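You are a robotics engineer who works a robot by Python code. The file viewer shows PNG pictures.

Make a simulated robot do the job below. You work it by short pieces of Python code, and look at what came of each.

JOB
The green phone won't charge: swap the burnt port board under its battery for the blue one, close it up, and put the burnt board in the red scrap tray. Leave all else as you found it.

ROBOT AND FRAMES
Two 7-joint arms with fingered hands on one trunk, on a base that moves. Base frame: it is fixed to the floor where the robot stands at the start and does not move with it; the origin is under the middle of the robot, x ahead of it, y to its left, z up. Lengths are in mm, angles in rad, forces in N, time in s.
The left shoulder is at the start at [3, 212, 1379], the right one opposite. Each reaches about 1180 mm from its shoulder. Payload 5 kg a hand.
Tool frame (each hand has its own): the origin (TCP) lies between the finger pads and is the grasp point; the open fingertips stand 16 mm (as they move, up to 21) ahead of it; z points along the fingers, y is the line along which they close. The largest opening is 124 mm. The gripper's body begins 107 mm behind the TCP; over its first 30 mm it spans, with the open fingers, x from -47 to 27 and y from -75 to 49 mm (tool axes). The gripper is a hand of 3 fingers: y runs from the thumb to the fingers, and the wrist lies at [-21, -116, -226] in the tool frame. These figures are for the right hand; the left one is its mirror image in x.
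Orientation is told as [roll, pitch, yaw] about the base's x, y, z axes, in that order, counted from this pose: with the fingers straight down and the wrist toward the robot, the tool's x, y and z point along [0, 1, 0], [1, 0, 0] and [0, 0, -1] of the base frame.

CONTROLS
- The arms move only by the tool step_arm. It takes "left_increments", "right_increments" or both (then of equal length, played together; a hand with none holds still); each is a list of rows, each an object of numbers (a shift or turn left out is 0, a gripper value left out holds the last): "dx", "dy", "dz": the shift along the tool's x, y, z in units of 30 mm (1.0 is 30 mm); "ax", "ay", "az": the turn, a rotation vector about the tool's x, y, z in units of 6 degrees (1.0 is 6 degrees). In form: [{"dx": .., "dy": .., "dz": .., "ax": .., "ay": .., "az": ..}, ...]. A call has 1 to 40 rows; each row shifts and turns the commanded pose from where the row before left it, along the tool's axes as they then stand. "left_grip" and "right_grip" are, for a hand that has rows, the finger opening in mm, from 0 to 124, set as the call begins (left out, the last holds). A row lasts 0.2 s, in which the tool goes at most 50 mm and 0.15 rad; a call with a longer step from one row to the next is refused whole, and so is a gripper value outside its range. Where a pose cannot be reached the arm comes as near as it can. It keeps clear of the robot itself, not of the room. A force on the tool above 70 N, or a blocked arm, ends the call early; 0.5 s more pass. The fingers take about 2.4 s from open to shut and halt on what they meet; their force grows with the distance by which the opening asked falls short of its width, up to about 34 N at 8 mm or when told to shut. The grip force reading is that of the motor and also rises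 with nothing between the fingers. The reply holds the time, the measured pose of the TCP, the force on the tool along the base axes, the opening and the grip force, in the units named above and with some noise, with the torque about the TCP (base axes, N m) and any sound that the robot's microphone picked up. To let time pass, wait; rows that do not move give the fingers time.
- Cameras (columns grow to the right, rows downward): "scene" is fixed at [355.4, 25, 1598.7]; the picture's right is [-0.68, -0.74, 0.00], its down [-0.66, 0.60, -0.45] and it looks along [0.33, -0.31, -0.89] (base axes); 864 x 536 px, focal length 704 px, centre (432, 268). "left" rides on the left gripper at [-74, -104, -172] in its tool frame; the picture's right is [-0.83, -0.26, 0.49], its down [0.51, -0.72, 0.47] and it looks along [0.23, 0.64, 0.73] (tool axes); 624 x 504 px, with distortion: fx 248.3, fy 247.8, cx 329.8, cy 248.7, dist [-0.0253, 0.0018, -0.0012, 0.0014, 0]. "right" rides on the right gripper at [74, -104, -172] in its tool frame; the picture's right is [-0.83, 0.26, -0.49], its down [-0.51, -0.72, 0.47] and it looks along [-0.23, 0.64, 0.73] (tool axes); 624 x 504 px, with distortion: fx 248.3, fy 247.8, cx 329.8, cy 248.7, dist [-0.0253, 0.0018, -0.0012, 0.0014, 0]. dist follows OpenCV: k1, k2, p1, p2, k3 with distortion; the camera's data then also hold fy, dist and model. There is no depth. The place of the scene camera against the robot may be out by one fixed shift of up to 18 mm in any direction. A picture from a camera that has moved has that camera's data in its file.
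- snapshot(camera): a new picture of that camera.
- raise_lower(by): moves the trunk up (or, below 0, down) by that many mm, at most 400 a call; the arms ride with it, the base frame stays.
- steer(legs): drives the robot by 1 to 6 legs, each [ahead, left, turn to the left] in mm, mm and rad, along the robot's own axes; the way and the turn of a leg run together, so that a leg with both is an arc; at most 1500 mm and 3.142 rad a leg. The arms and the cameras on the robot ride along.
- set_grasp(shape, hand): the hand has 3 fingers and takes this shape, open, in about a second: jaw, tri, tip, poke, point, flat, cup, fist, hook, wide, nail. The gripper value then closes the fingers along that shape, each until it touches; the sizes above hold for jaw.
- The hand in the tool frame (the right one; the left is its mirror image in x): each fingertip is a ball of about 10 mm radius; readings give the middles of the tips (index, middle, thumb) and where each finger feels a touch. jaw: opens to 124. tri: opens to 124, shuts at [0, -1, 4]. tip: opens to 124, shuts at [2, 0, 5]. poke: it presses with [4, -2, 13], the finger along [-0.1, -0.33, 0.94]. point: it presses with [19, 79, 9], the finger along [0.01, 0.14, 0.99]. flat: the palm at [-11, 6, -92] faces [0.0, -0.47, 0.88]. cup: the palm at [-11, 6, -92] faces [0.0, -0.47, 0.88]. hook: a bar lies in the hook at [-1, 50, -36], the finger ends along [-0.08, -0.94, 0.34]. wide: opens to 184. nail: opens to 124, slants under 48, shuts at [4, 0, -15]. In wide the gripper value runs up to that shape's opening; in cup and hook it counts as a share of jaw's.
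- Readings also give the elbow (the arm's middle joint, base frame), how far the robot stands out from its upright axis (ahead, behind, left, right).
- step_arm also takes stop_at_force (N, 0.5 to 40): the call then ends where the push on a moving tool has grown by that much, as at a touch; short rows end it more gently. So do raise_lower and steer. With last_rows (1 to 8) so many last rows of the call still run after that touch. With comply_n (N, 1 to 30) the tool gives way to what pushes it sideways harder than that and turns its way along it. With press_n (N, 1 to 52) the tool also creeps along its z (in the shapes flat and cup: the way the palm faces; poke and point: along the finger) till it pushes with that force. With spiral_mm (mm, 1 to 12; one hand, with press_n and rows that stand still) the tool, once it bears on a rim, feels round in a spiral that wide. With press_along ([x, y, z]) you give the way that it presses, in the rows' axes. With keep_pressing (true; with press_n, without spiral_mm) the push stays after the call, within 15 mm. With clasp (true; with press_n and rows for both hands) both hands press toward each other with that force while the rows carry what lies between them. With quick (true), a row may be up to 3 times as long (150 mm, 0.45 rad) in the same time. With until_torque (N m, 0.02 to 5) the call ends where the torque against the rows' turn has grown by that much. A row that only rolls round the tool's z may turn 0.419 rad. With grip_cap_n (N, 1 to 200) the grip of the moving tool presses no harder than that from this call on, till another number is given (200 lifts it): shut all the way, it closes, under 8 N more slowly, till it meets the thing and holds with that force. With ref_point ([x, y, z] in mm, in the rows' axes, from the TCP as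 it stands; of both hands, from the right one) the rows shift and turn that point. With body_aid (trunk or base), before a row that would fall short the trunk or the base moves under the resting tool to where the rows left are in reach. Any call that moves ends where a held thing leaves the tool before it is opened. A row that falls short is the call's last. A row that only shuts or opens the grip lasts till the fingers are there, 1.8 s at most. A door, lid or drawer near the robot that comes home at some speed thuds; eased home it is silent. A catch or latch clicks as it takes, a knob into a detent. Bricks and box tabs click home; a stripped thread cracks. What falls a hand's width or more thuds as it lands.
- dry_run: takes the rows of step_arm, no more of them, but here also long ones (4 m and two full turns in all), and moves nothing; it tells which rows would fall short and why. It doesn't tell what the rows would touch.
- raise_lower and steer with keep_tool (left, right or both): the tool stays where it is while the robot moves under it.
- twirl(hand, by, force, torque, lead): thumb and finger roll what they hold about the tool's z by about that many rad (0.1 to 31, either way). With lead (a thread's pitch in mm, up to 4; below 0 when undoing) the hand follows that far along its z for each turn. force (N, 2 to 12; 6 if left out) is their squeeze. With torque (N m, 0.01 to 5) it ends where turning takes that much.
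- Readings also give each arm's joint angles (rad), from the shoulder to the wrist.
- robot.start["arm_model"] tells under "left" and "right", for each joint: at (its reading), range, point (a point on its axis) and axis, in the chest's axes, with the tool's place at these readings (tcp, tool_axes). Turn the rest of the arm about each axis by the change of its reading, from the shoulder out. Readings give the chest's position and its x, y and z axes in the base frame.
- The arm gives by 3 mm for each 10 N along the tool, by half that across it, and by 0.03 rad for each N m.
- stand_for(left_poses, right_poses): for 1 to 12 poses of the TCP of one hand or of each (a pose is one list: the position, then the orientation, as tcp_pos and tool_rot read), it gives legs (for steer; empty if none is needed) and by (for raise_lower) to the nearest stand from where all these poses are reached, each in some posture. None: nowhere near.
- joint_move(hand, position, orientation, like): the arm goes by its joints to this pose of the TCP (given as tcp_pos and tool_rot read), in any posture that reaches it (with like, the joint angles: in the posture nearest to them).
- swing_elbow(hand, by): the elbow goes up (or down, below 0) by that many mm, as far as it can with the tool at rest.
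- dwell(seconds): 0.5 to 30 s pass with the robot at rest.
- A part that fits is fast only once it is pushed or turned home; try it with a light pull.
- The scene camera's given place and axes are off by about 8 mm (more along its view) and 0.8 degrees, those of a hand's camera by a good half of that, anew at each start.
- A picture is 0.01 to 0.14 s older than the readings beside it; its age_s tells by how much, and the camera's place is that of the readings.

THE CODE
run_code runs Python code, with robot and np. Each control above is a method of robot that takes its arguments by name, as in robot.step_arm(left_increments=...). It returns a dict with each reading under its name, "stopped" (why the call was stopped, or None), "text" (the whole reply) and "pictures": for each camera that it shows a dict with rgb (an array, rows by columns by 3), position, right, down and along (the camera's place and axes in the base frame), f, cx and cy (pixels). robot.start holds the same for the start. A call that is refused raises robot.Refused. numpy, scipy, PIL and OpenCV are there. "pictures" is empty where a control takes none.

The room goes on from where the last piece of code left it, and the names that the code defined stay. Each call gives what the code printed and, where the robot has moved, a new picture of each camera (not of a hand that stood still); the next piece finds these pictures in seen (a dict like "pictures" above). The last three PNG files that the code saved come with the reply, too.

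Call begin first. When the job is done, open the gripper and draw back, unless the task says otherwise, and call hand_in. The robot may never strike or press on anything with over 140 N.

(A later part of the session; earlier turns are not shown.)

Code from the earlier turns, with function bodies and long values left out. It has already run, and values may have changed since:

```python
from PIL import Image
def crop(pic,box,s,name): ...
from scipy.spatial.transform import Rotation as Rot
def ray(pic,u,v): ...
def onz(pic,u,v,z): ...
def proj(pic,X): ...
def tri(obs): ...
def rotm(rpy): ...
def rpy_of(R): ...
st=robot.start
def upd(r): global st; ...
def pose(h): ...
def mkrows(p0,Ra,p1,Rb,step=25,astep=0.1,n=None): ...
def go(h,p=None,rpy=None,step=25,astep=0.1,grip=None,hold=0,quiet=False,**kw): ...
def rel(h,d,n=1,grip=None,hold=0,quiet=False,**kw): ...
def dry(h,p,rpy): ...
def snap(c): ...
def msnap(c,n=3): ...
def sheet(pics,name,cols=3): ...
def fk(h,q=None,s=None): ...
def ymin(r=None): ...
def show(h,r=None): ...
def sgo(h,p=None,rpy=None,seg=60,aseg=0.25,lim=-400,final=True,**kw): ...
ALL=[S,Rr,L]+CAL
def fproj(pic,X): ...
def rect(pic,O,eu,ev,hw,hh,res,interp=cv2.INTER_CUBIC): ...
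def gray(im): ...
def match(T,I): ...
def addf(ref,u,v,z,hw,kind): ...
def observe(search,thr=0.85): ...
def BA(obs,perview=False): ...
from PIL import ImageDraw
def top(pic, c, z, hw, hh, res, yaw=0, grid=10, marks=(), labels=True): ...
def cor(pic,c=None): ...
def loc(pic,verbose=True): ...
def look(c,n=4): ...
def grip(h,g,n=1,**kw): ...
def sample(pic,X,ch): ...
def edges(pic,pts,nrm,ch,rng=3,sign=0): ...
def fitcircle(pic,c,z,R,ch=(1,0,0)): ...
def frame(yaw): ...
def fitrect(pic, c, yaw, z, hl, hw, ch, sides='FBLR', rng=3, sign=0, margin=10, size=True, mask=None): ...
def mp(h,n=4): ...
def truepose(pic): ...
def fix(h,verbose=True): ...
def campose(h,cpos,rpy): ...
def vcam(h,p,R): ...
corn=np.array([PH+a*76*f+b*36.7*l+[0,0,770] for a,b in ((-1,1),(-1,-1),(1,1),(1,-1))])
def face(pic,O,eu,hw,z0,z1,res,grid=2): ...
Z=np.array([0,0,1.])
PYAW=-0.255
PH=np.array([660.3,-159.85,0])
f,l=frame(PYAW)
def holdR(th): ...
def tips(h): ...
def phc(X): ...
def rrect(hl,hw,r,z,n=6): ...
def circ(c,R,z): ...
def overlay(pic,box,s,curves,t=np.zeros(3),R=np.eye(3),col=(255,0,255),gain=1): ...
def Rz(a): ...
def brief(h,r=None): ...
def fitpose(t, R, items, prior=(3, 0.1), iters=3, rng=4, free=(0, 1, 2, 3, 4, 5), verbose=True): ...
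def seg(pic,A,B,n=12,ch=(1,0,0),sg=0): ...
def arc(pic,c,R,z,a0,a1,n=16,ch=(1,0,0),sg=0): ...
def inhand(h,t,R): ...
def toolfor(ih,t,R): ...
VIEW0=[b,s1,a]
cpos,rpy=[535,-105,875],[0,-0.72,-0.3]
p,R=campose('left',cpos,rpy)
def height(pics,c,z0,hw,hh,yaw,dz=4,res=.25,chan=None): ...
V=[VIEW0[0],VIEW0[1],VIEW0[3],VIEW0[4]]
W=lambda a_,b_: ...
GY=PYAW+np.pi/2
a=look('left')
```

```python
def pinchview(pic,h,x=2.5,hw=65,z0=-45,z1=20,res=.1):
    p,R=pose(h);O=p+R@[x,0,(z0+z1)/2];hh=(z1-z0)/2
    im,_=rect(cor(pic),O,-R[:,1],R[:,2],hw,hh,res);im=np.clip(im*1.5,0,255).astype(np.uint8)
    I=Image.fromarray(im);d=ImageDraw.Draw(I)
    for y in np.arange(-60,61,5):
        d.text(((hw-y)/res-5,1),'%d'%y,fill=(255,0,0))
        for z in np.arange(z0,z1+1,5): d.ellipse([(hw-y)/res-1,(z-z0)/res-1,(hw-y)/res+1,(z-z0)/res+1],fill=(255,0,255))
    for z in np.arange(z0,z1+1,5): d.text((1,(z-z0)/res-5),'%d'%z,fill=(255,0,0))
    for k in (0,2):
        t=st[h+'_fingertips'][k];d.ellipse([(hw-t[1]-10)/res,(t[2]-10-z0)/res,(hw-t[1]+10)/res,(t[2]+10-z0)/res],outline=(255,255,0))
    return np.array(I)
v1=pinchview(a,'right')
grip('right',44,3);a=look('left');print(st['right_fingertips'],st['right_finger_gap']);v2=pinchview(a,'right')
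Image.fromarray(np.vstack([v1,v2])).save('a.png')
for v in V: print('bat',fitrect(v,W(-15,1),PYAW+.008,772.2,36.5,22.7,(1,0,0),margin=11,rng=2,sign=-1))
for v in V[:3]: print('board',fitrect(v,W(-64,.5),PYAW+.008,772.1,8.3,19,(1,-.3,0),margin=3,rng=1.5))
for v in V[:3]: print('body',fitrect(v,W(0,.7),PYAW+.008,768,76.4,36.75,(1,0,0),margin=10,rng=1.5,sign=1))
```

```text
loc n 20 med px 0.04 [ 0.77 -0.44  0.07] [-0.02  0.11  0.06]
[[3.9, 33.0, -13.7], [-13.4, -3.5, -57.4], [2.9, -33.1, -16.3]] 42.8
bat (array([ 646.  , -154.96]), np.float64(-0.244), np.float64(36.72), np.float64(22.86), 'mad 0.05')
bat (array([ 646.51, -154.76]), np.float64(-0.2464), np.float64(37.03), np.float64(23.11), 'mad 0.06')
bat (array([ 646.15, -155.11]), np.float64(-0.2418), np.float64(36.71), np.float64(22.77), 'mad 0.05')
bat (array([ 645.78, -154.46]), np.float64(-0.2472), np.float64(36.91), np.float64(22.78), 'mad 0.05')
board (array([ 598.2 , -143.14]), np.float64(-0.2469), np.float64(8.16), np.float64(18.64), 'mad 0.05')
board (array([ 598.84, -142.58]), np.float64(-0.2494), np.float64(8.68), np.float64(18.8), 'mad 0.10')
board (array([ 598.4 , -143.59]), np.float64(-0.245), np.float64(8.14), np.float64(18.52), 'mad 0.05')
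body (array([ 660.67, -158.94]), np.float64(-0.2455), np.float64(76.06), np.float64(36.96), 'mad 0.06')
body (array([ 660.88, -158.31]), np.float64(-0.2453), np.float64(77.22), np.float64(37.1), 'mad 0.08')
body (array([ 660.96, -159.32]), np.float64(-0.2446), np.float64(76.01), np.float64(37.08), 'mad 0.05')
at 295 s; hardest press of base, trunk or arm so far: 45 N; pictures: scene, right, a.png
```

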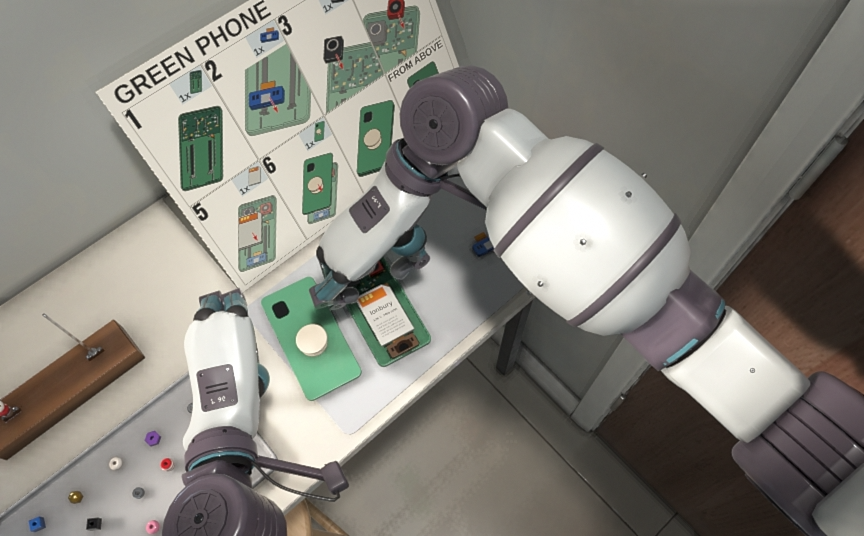

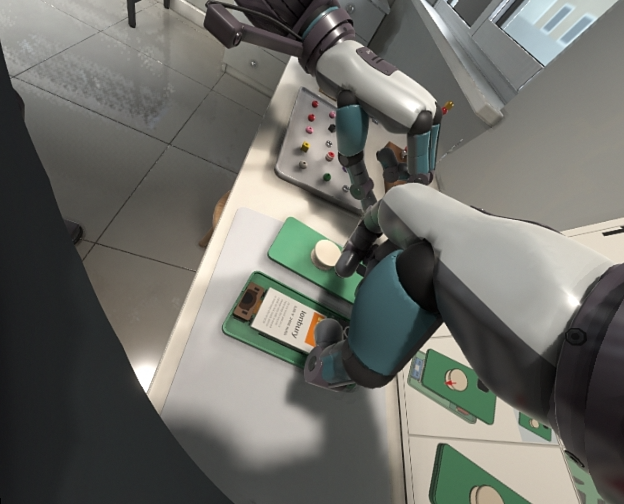

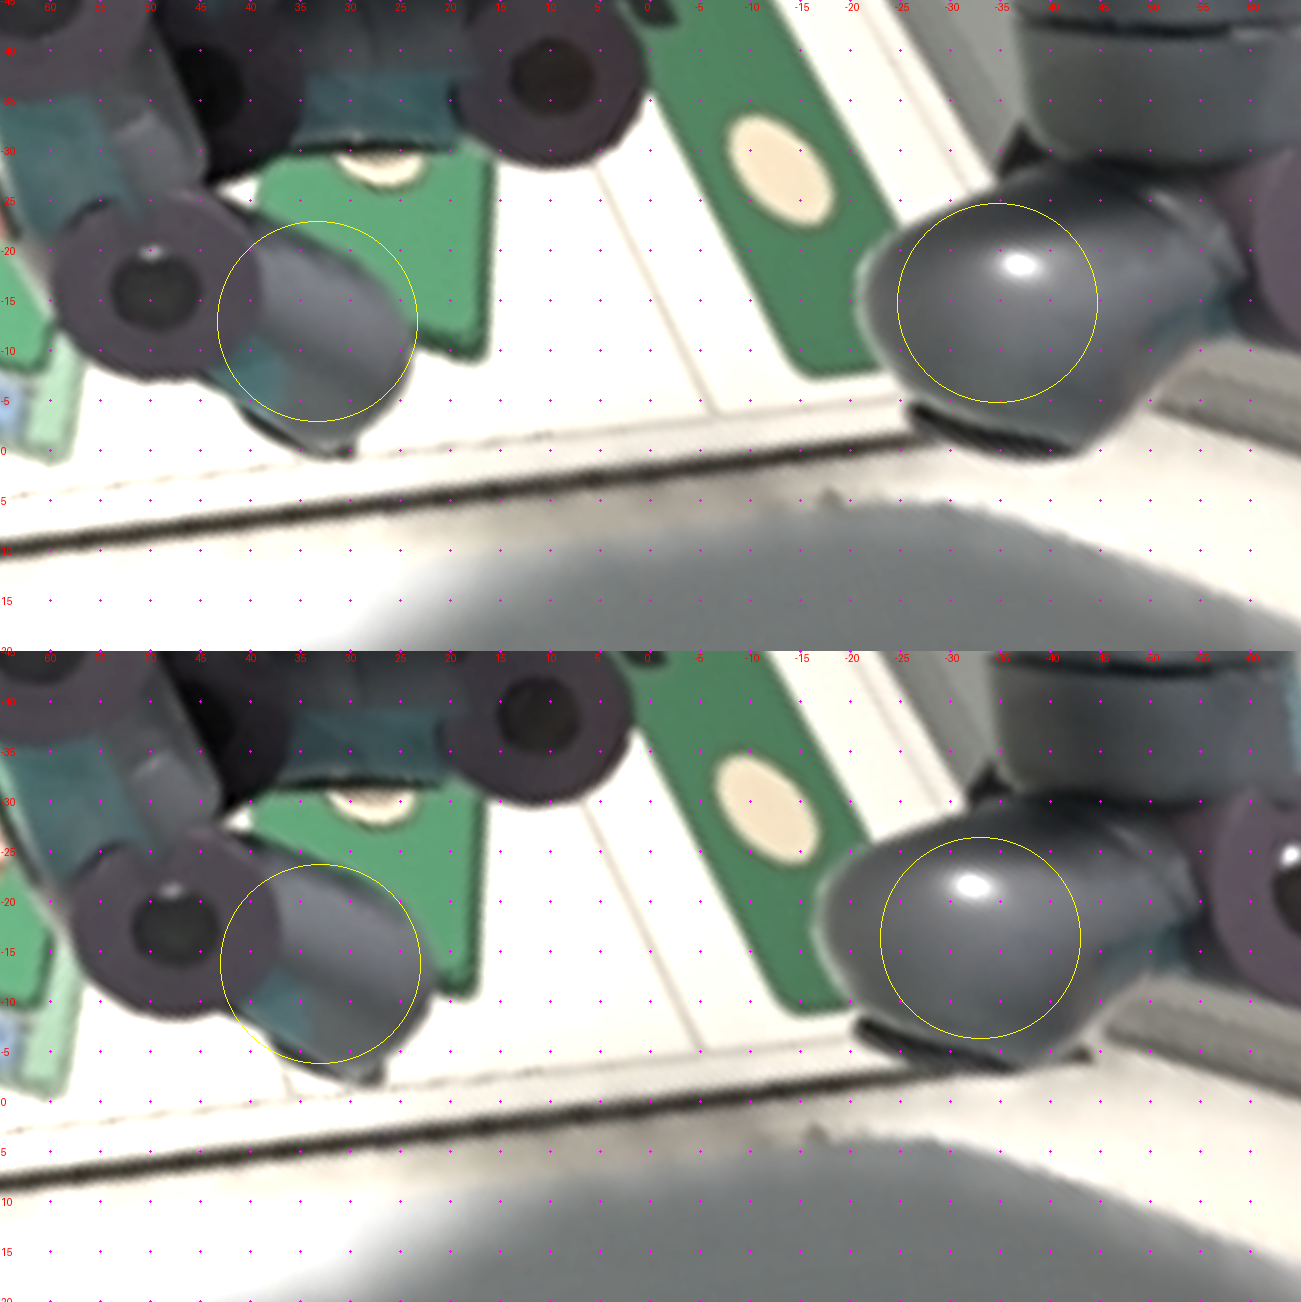

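```python
PYAW=-0.2455;PH=np.array([660.7,-158.95,0]);f,l=frame(PYAW);GY=PYAW+np.pi/2
BAT_F,BRD_F=-15.2,-64.4
grip('right',48,3);print(st['right_fingertips'],st['right_finger_gap'])
sgo('right',W(-30,-25)+Z*840,[0,0,GY])
sgo('left',[660,40,900],[0,-0.3,-0.9])
r=upd(robot.set_grasp(shape='point',hand='left'));print(r['left_fingertips'])
PT=np.array([-19,79,9.])
RL=Rot.from_rotvec(l*0.12).as_matrix()@rotm([0,0,-1.6])
PC=W(44,17)+Z*772
PL=PC-RL@PT;print(PL,rpy_of(RL),'wrist',PL+RL@[21,-116,-226],'cam',PL+RL@[-74,-104,-172],'far',PL+RL@[37,0,-100])
p0,Ra=pose('left')
print(robot.dry_run(left_increments=mkrows(p0,Ra,PL+Z*70,RL,40,.14)+mkrows(PL+Z*70,RL,PL,RL,20))['text'])
```

```text
[[2.0, 33.3, -15.1], [-13.4, -3.5, -57.4], [2.2, -34.7, -16.1]] 48.1
right t 296.9 pos [626.9, -174.6, 839.0] rot [-0.003, -0.007, 1.327] F [-0.3, 0.6, -0.1] T [-0.02, 0.02, -0.03] gap 48.1 gf 0.1 ymin -408 stop None
left t 300.3 pos [661.0, 39.2, 900.6] rot [0.004, -0.302, -0.903] F [-0.2, 0.2, 0.0] T [-0.01, -0.05, -0.01] gap 17.4 gf 0.0 ymin -409 stop None
[[-19.2, 78.6, 0.3], [14.2, -9.6, -63.3], [-23.7, 39.8, -33.2]]
[729.84 -75.   780.74] [-0.12  0.03 -1.6 ] wrist [ 780.5    33.75 1005.64] cam [679.55  25.95 962.83] far [778.19 -78.93 875.7 ]
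every row is in reach
left fingertips at the last pose, as now bent (base frame): [[706.0, -153.0, 781.0], [749.0, -67.0, 841.0], [707.0, -115.0, 815.0]]
at 302 s; hardest press of base, trunk or arm so far: 45 N; pictures: scene, right, left
```

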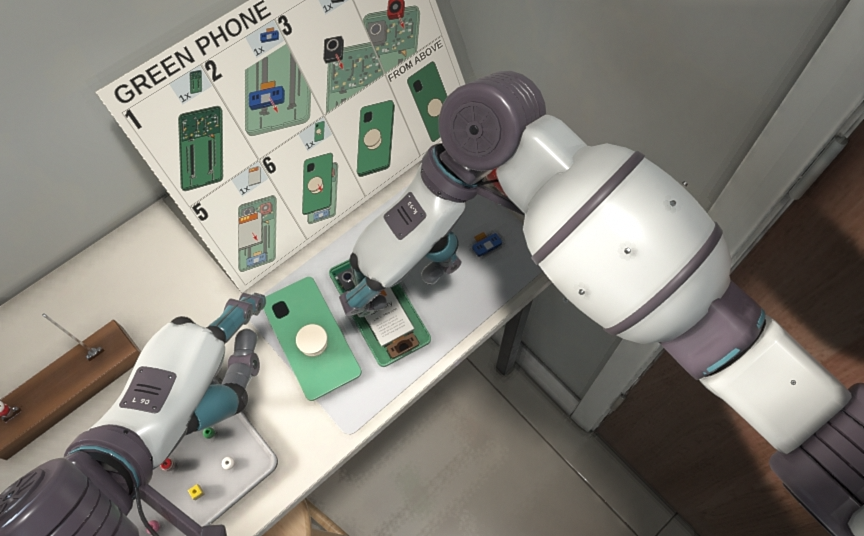

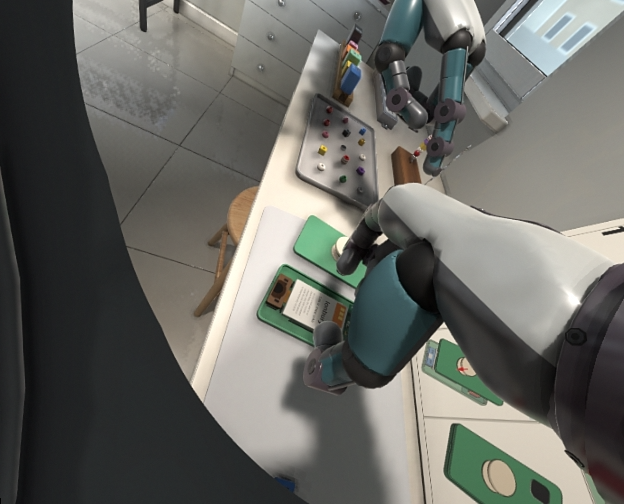

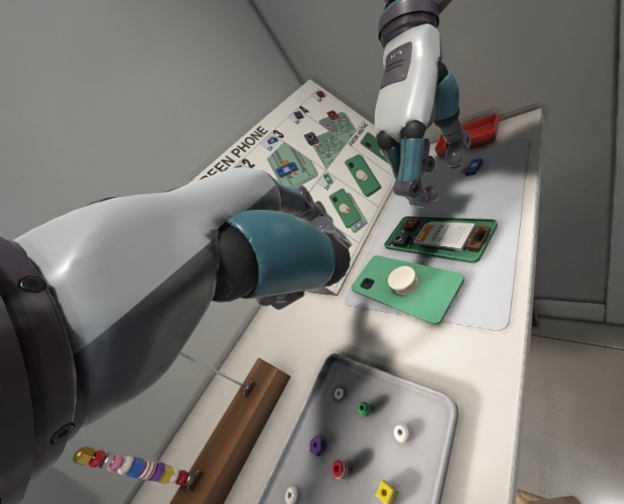

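```python
a=look('left')
print(tri([(cor(ALL[11]),339,42),(cor(a),82,456)]),tri([(cor(ALL[11]),364,91),(cor(ALL[13]),314,52),(cor(ALL[0]),45,315)]))
sgo('left',PL+Z*110+25*l,RL)
print(fk('left')[3:])
```

```text
loc n 22 med px 0.02 [-0.06  0.85 -0.04] [-0.15  0.07  0.02]
(array([845.93, 249.25, 918.99]), [0.8, 0.8]) (array([837.47, 136.91, 913.42]), [5.2, 3.7, 1.6])
left t 307.1 pos [737.3, -52.8, 889.7] rot [-0.12, 0.023, -1.602] F [0.0, -0.1, -0.2] T [0.03, 0.03, -0.01] gap 0.0 gf 0.0 ymin -409 stop None
[[ 476.31  258.47 1354.99]
 [ 594.62  201.34 1291.83]
 [ 788.32   57.03 1113.35]
 [ 781.97   25.05 1069.02]
 [ 736.15  -52.44  889.73]]
at 307 s; hardest press of base, trunk or arm so far: 45 N; pictures: scene, left
```

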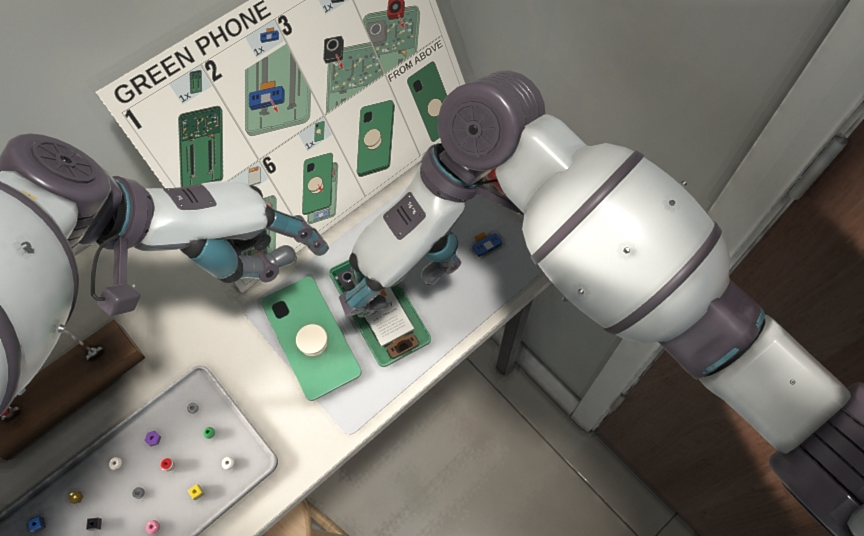

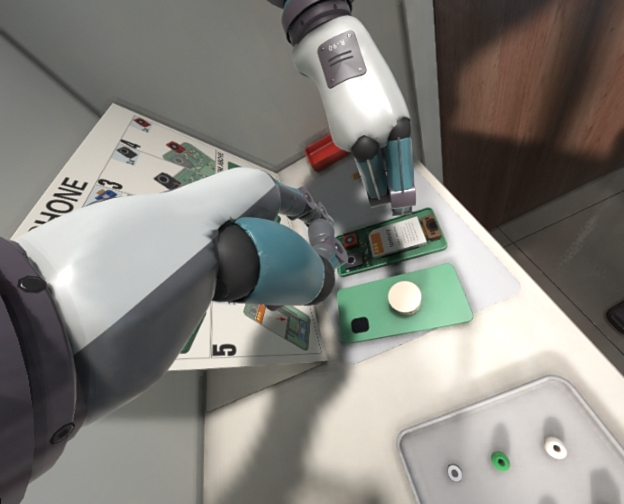

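```python
RG=rotm([0,0,GY])@Rot.from_euler('x',-0.025).as_matrix()
PIN=np.array([2.3,-0.7,-15.5])
def pinpose(X,R=None):
    R=RG if R is None else R
    return np.array(X,float)-R@PIN
PB=pinpose(W(BAT_F+2,0)+Z*777.5);print(PB)
sgo('right',PB+Z*30,RG)
b=fix('right')
go('right',PB+Z*10,RG,step=5,stop_at_force=3)
b=fix('right');print(phc(tips('right')))
sgo('left',PL+Z*40+5*l,RL,stop_at_force=3)
go('left',PL+Z*10,RL,step=6,stop_at_force=3)
a=fix('left');print(phc(tips('left')))
b=fix('right');print(phc(tips('right')))
crop(a,(300,150,520,330),5,'a.png');crop(b,(200,200,420,420),5,'b.png')
```

```text
[ 650.39 -155.25  762.02]
right t 308.3 pos [649.0, -154.7, 791.9] rot [0.005, -0.023, 1.329] F [-0.7, 0.1, -0.1] T [0.0, -0.04, -0.02] gap 48.1 gf 0.1 ymin -386 stop None
fix right [ 649.24 -155.14  793.06] [0.0044, -0.0255, 1.3286] read [649.0, -154.7, 791.9] [0.005, -0.023, 1.329]
right t 309.7 pos [649.7, -154.6, 771.3] rot [0.005, -0.023, 1.329] F [0.0, -0.3, -1.2] T [0.01, -0.02, 0.01] gap 48.1 gf 0.0 ymin -384 stop None
fix right [ 649.11 -155.71  771.45] [0.0059, -0.0246, 1.3267] read [649.7, -154.6, 771.3] [0.005, -0.023, 1.329]
[[-13.99  33.24 787.38]
 [  1.72  -4.56 828.67]
 [-14.09 -34.76 786.7 ]]
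left t 314.0 pos [730.9, -70.6, 819.4] rot [-0.115, 0.031, -1.601] F [0.2, 0.2, -1.0] T [-0.02, 0.06, 0.02] gap 0.0 gf 0.1 ymin -384 stop None
left t 315.7 pos [731.7, -77.2, 789.9] rot [-0.115, 0.031, -1.601] F [0.3, -0.1, 0.4] T [0.01, 0.0, -0.02] gap 0.0 gf 0.1 ymin -384 stop None
fix left [730.54 -75.28 790.8 ] [-0.1151, 0.0309, -1.6016] read [731.7, -77.2, 789.9] [-0.115, 0.031, -1.601]
[[ 45.45  17.64 790.69]
 [ 67.19 108.51 857.99]
 [ 36.56  56.06 825.9 ]]
fix right [ 649.88 -155.87  771.88] [0.0047, -0.0249, 1.3261] read [649.2, -155.4, 771.3] [0.003, -0.023, 1.327]
[[-13.2   33.27 787.81]
 [  2.43  -4.56 829.11]
 [-13.34 -34.73 787.12]]
at 316 s; hardest press of base, trunk or arm so far: 45 N; pictures: scene, right, left, a.png, b.png
```

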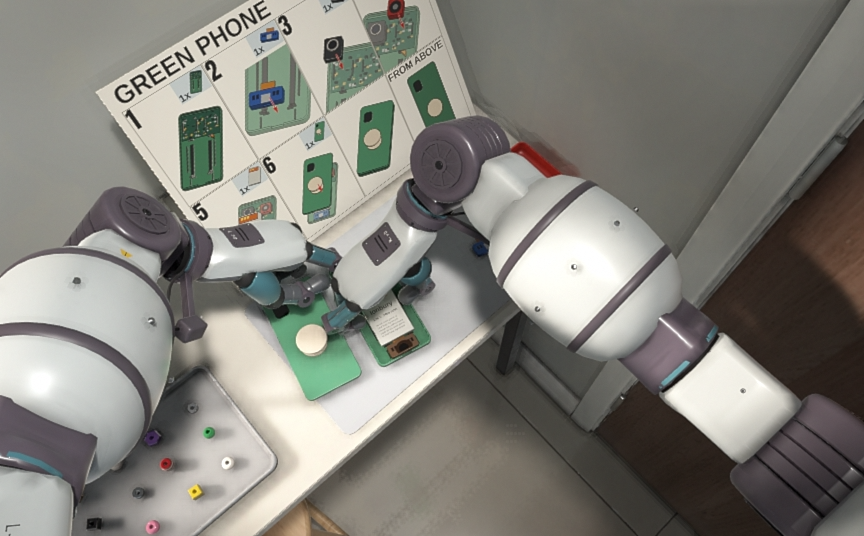

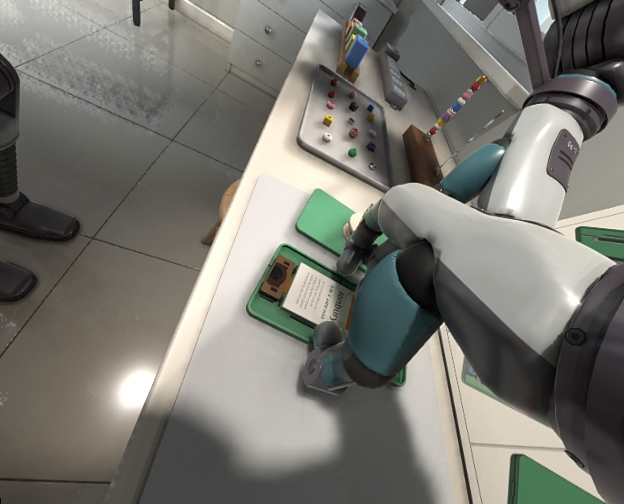

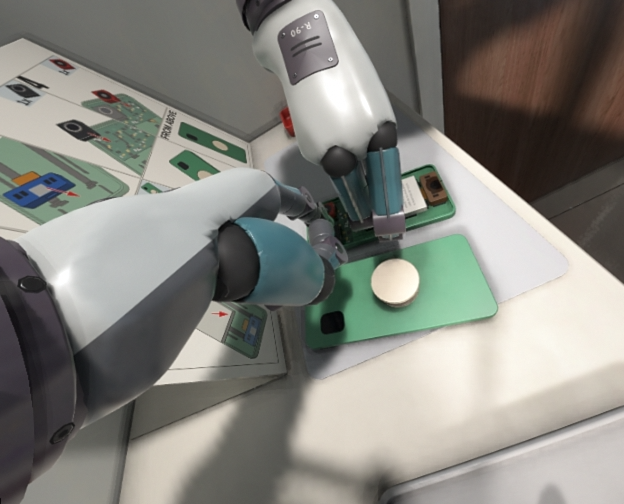

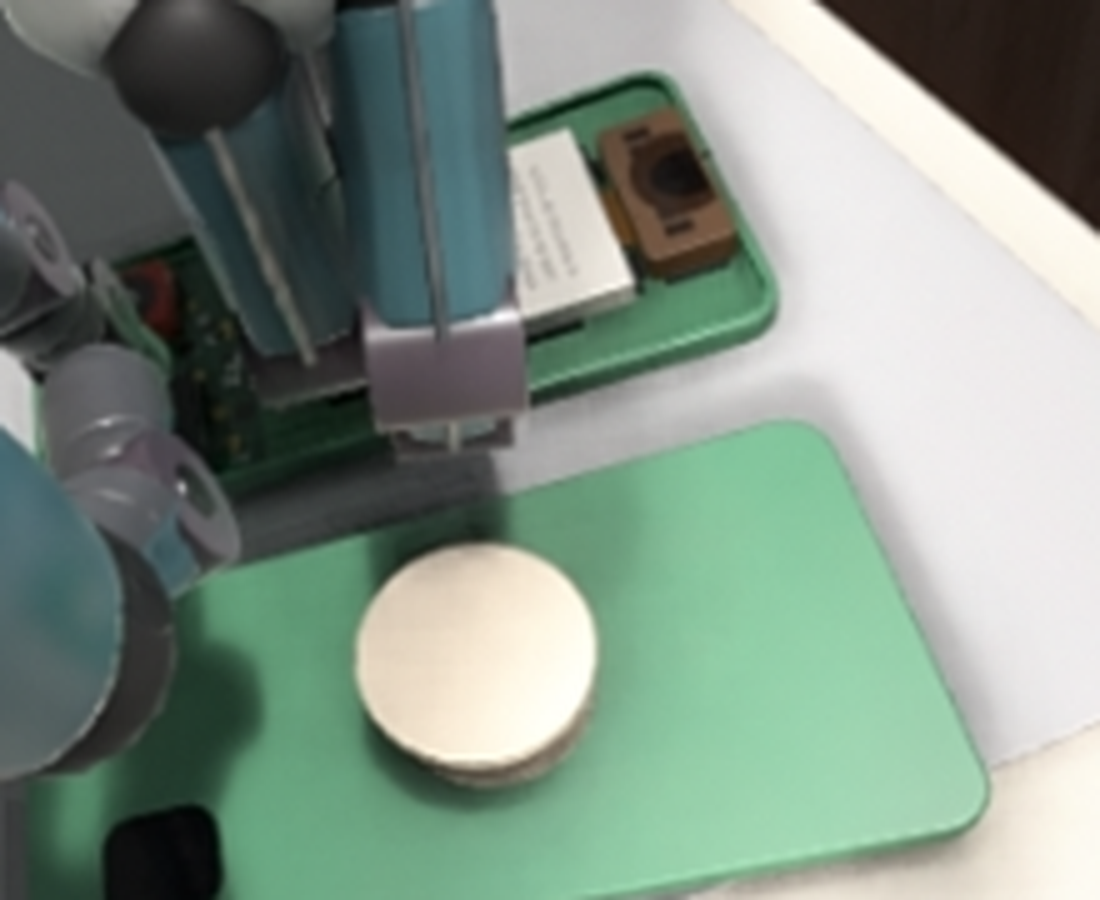

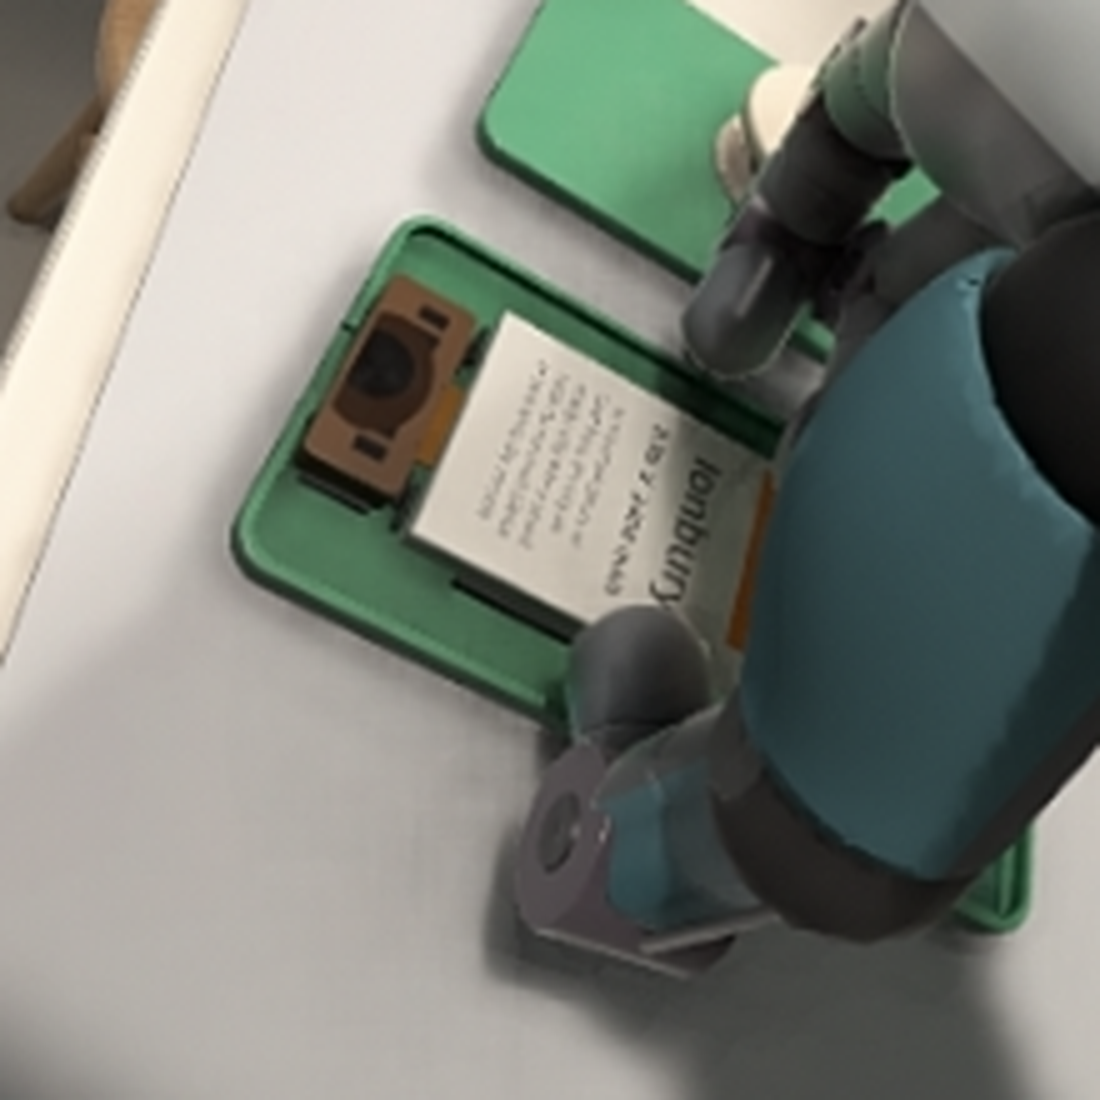

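```python
def press(h,n,rows=4,grip_=None,keep=False,**kw):
    p,R=pose(h);a={h+'_increments':[{}]*rows}
    if grip_ is not None:a[h+'_grip']=grip_
    if keep:kw['keep_pressing']=True
    r=upd(robot.step_arm(press_n=n,press_along=[float(x) for x in R.T@[0,0,-1.]],**a,**kw));show(h);return r
rel('left',-1.0*f+[0,0,-12],n=14,stop_at_force=3)
press('left',15,6,keep=True)
a=fix('left');print(phc(tips('left')))
rel('right',0.6*l+[0,0,-3],n=2,hold=1);b=fix('right');print(phc(tips('right')))
rel('right',[0,0,-10],n=14,stop_at_force=2.5);
b=fix('right');print(phc(tips('right')));show('left')
crop(b,(220,220,400,400),6,'b.png')
```

```text
left t 319.0 pos [729.1, -77.1, 779.6] rot [-0.121, 0.017, -1.601] F [-0.1, 0.0, 1.4] T [0.05, 0.02, -0.04] gap 118.9 gf 0.1 ymin -384 stop stopped in row 14 (left hand): the force on the tool changed by as much as was asked; the commanded pose now lies on the row's line, as far along as the tool got
   | left_touch: [[-15.0, 77.5, 7.6], -, -]
left t 320.7 pos [729.2, -74.8, 775.6] rot [-0.125, -0.015, -1.603] F [-1.6, 3.4, 13.7] T [-1.07, 0.26, -0.15] gap 0.2 gf 0.1 ymin -383 stop None
   | left_touch: [[-15.1, 82.7, 6.0], -, -]
fix left [729.05 -74.57 775.78] [-0.1245, -0.0125, -1.604] read [729.2, -74.8, 775.6] [-0.125, -0.015, -1.603]
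[[ 43.65  18.04 779.24]
 [ 65.6  111.77 842.44]
 [ 34.85  58.01 812.72]]
right t 322.2 pos [650.8, -154.6, 770.2] rot [-0.001, -0.024, 1.318] F [0.0, 0.7, -0.7] T [0.02, -0.03, 0.0] gap 48.1 gf 0.0 ymin -383 stop None
   | left_touch: [[-16.0, 83.0, 7.4], -, -]
fix right [ 651.32 -154.88  771.04] [0.0012, -0.0259, 1.3178] read [650.8, -154.6, 770.2] [-0.001, -0.024, 1.318]
[[-11.82  34.58 787.  ]
 [  3.34  -3.42 828.31]
 [-12.53 -33.42 786.24]]
right t 324.6 pos [650.2, -155.0, 768.5] rot [-0.001, -0.024, 1.318] F [-1.4, 0.6, -0.3] T [0.02, 0.01, 0.01] gap 48.1 gf 0.0 ymin -382 stop stopped in row 9 (right hand): the force on the tool changed by as much as was asked; the commanded pose now lies on the row's line, as far along as the tool got
   | left_touch: [[-15.0, 82.8, 7.0], -, -]
fix right [ 652.43 -155.31  768.74] [-0.0006, -0.0238, 1.3188] read [650.2, -155.0, 768.5] [-0.001, -0.024, 1.318]
[[-10.7   34.46 784.63]
 [  4.43  -3.43 826.05]
 [-12.05 -33.96 785.1 ]]
left t 324.6 pos [728.7, -75.9, 774.4] rot [-0.124, -0.02, -1.605] F [-1.8, 1.9, 14.8] T [-1.11, 0.25, -0.14] gap 0.0 gf 0.0 ymin -382 stop stopped in row 9 (right hand): the force on the tool changed by as much as was asked; the commanded pose now lies on the row's line, as far along as the tool got
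   | left_touch: [[-15.0, 82.8, 7.0], -, -]
at 325 s; hardest press of base, trunk or arm so far: 45 N; pictures: scene, right, left, b.png
```

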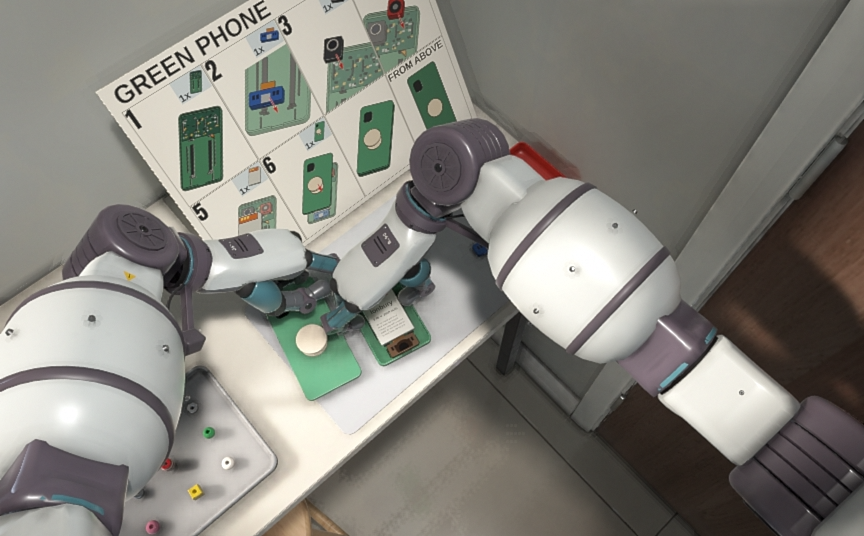

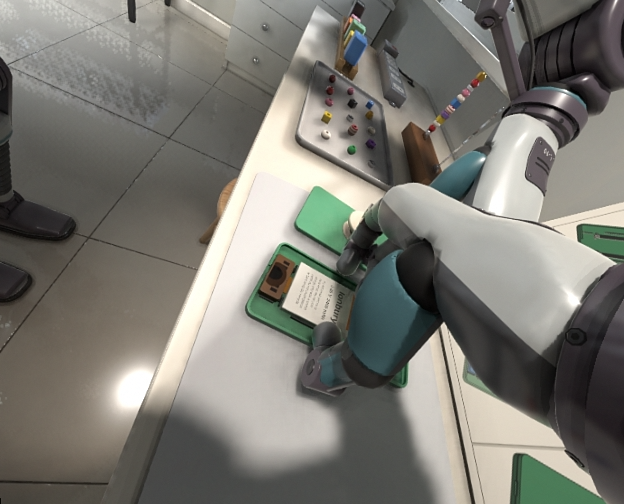

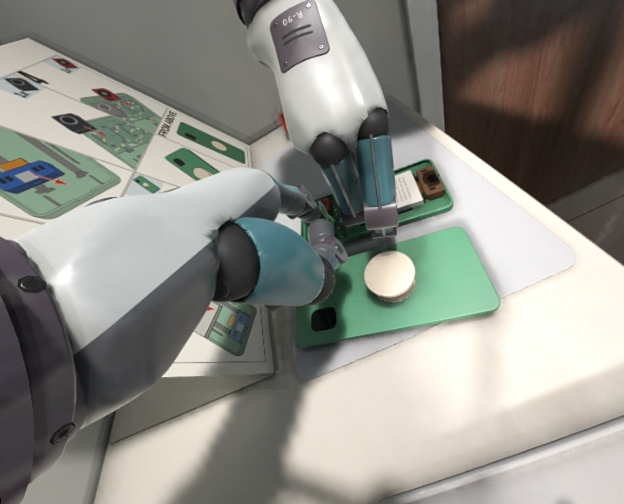

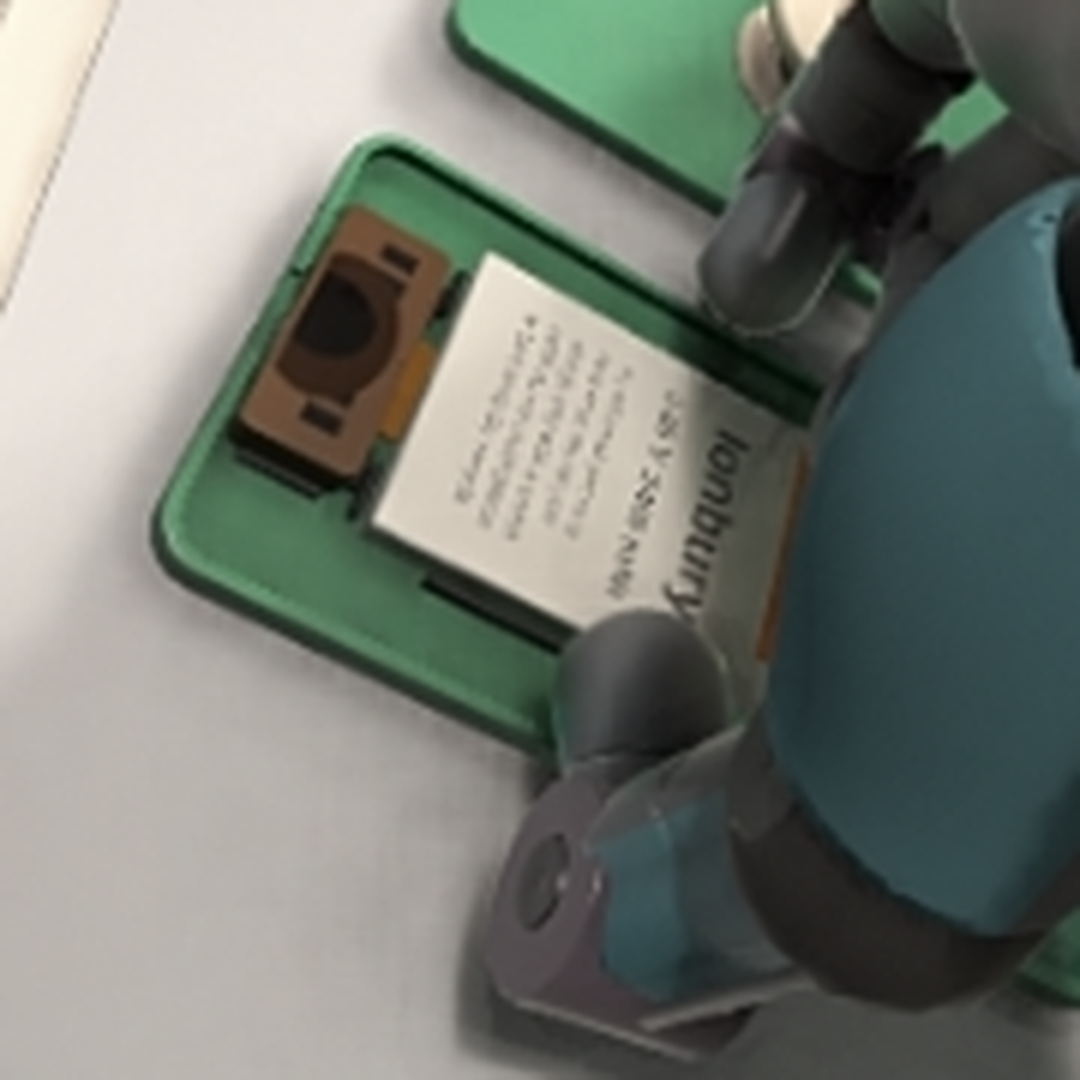

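```python
for i in range(9):
    r=rel('right',[0,0,-1],n=1,hold=3,quiet=True);brief('right');print('    ',r.get('right_touch'))
    if r['right_ft_force'][2]>2.5:break
b=fix('right');print(phc(tips('right')),st['right_fingertips'])
crop(b,(220,220,400,400),6,'b.png')
```

```text
right [650.3, -155.0, 768.7] F [-0.1, 0.0, 0.2] T [0.03, -0.03, 0.01] gap 48.1 | other F [-1.4, 1.7, 14.2] gap 0.0 []
     None
right [651.4, -154.9, 767.1] F [-0.5, 0.0, -0.1] T [0.03, -0.01, -0.01] gap 48.1 | other F [-1.8, 0.9, 14.0] gap 119.2 []
     None
right [651.2, -153.5, 765.3] F [1.2, -0.2, -0.4] T [-0.01, 0.0, -0.01] gap 48.1 | other F [-1.4, -1.4, 13.3] gap 119.2 []
     None
right [650.4, -154.5, 765.2] F [-0.7, -0.1, -0.3] T [-0.01, 0.03, -0.03] gap 48.1 | other F [-1.3, -0.2, 14.8] gap 119.2 []
     None
right [650.7, -154.3, 764.3] F [0.1, -0.4, 2.5] T [-0.01, -0.01, -0.01] gap 48.1 | other F [-1.8, -0.2, 14.1] gap 119.2 []
     [[8.7, 31.7, -4.6], None, [-0.6, -30.6, -6.4]]
right [650.4, -154.5, 764.2] F [-1.0, -0.2, 3.7] T [-0.09, -0.01, 0.04] gap 48.1 | other F [-0.7, 0.6, 14.4] gap 0.1 []
     [[8.3, 31.9, -4.5], None, [-2.0, -28.3, -5.9]]
fix right [ 652.02 -155.45  762.98] [0.0009, -0.0234, 1.3194] read [650.4, -154.5, 764.2] [-0.001, -0.023, 1.318]
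[[-11.06  34.23 778.86]
 [  4.15  -3.64 820.27]
 [-12.67 -34.49 779.45]] [[2.0, 33.3, -15.1], [-13.4, -3.5, -57.4], [3.2, -35.4, -17.3]]
at 331 s; hardest press of base, trunk or arm so far: 45 N; pictures: scene, right, b.png
```

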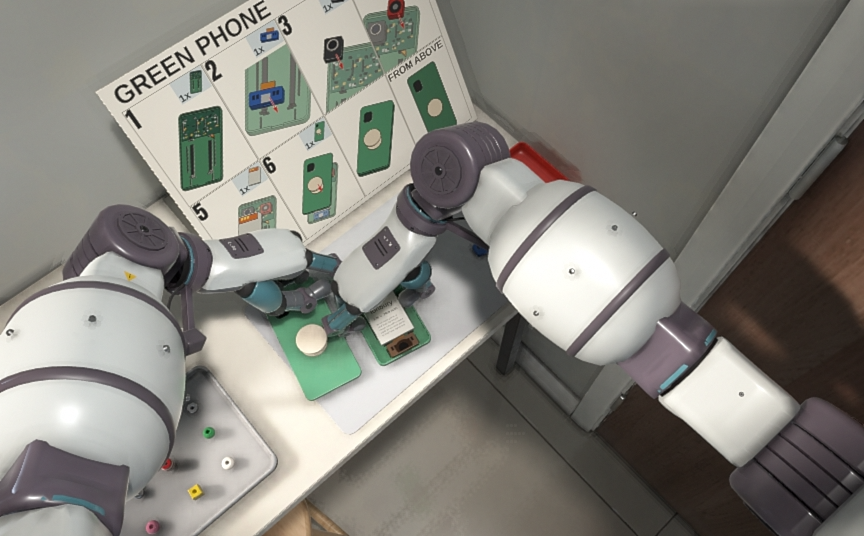

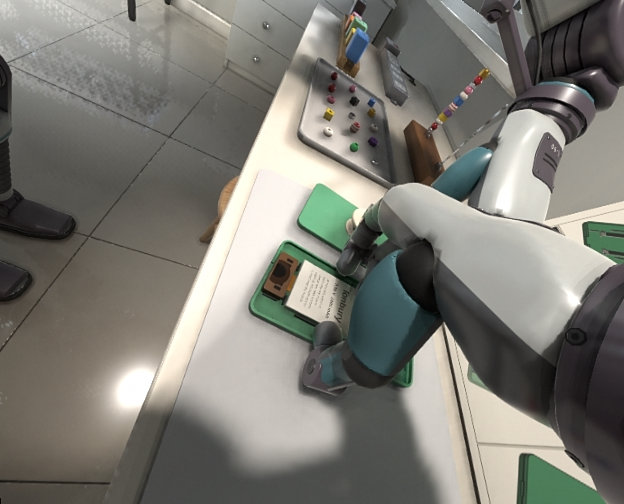

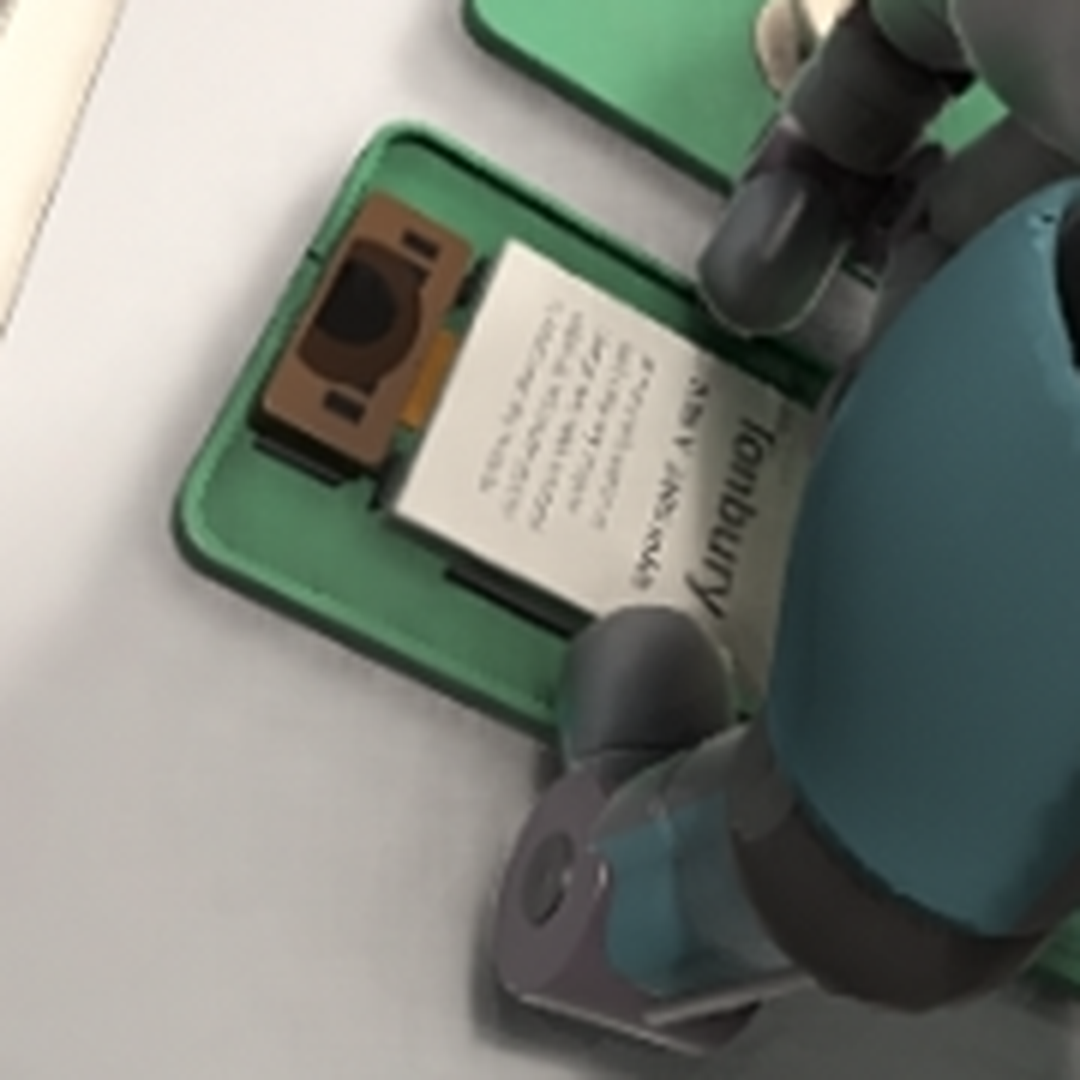

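```python
press('right',3,6,grip_=0,grip_cap_n=6);print(st['right_fingertips'])
press('right',4,6,grip_=0,grip_cap_n=6);print(st['right_fingertips'])
b=fix('right');print(phc(tips('right')))
r=grip('right',0,5,grip_cap_n=16);show('right');print(st['right_fingertips'])
b=fix('right');print(phc(tips('right')))
crop(b,(220,220,400,400),6,'b.png')
```

```text
right t 333.0 pos [649.5, -154.8, 764.1] rot [-0.001, -0.023, 1.318] F [0.3, -2.8, 3.2] T [-0.01, 0.02, -0.01] gap 38.3 gf 5.8 ymin -383 stop None
   | left_touch: [[-15.8, 82.1, 6.7], -, -]
   | right_touch: [[1.0, 21.7, -7.0], -, [-1.1, -24.2, -6.0]]
[[4.1, 28.1, -14.0], [-13.0, -4.4, -66.9], [3.1, -31.9, -16.7]]
right t 334.4 pos [649.7, -154.7, 764.2] rot [-0.001, -0.023, 1.318] F [-0.2, -2.8, 3.6] T [-0.04, 0.03, 0.01] gap 37.7 gf 6.0 ymin -383 stop None
   | left_touch: [[-14.6, 83.2, 6.0], -, -]
   | right_touch: [[1.1, 22.0, -6.9], -, [-1.1, -24.2, -5.4]]
[[4.1, 28.1, -14.0], [-12.7, -3.1, -70.7], [3.1, -31.9, -16.7]]
fix right [ 649.83 -155.94  764.61] [-0.0006, -0.0226, 1.3194] read [649.7, -154.7, 764.2] [-0.001, -0.023, 1.318]
[[-15.22  28.08 779.24]
 [  1.35  -4.49 835.23]
 [-14.58 -31.97 780.58]]
right t 335.5 pos [649.6, -154.7, 764.4] rot [-0.001, -0.024, 1.318] F [0.6, -3.1, 3.3] T [-0.02, 0.0, -0.06] gap 37.1 gf 16.2 ymin -383 stop None
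   | left_touch: [[-14.8, 82.6, 7.0], -, -]
   | right_touch: [[-0.8, 22.0, -6.1], -, [-1.1, -24.0, -5.8]]
[[4.1, 28.1, -14.0], [-12.7, -3.1, -70.7], [3.1, -31.9, -16.7]]
fix right [ 649.79 -155.93  764.85] [-0.0004, -0.0231, 1.3186] read [649.6, -154.7, 764.4] [-0.001, -0.024, 1.318]
[[-15.24  28.07 779.49]
 [  1.32  -4.54 835.46]
 [-14.64 -31.98 780.81]]
at 336 s; hardest press of base, trunk or arm so far: 45 N; pictures: scene, right, b.png
```

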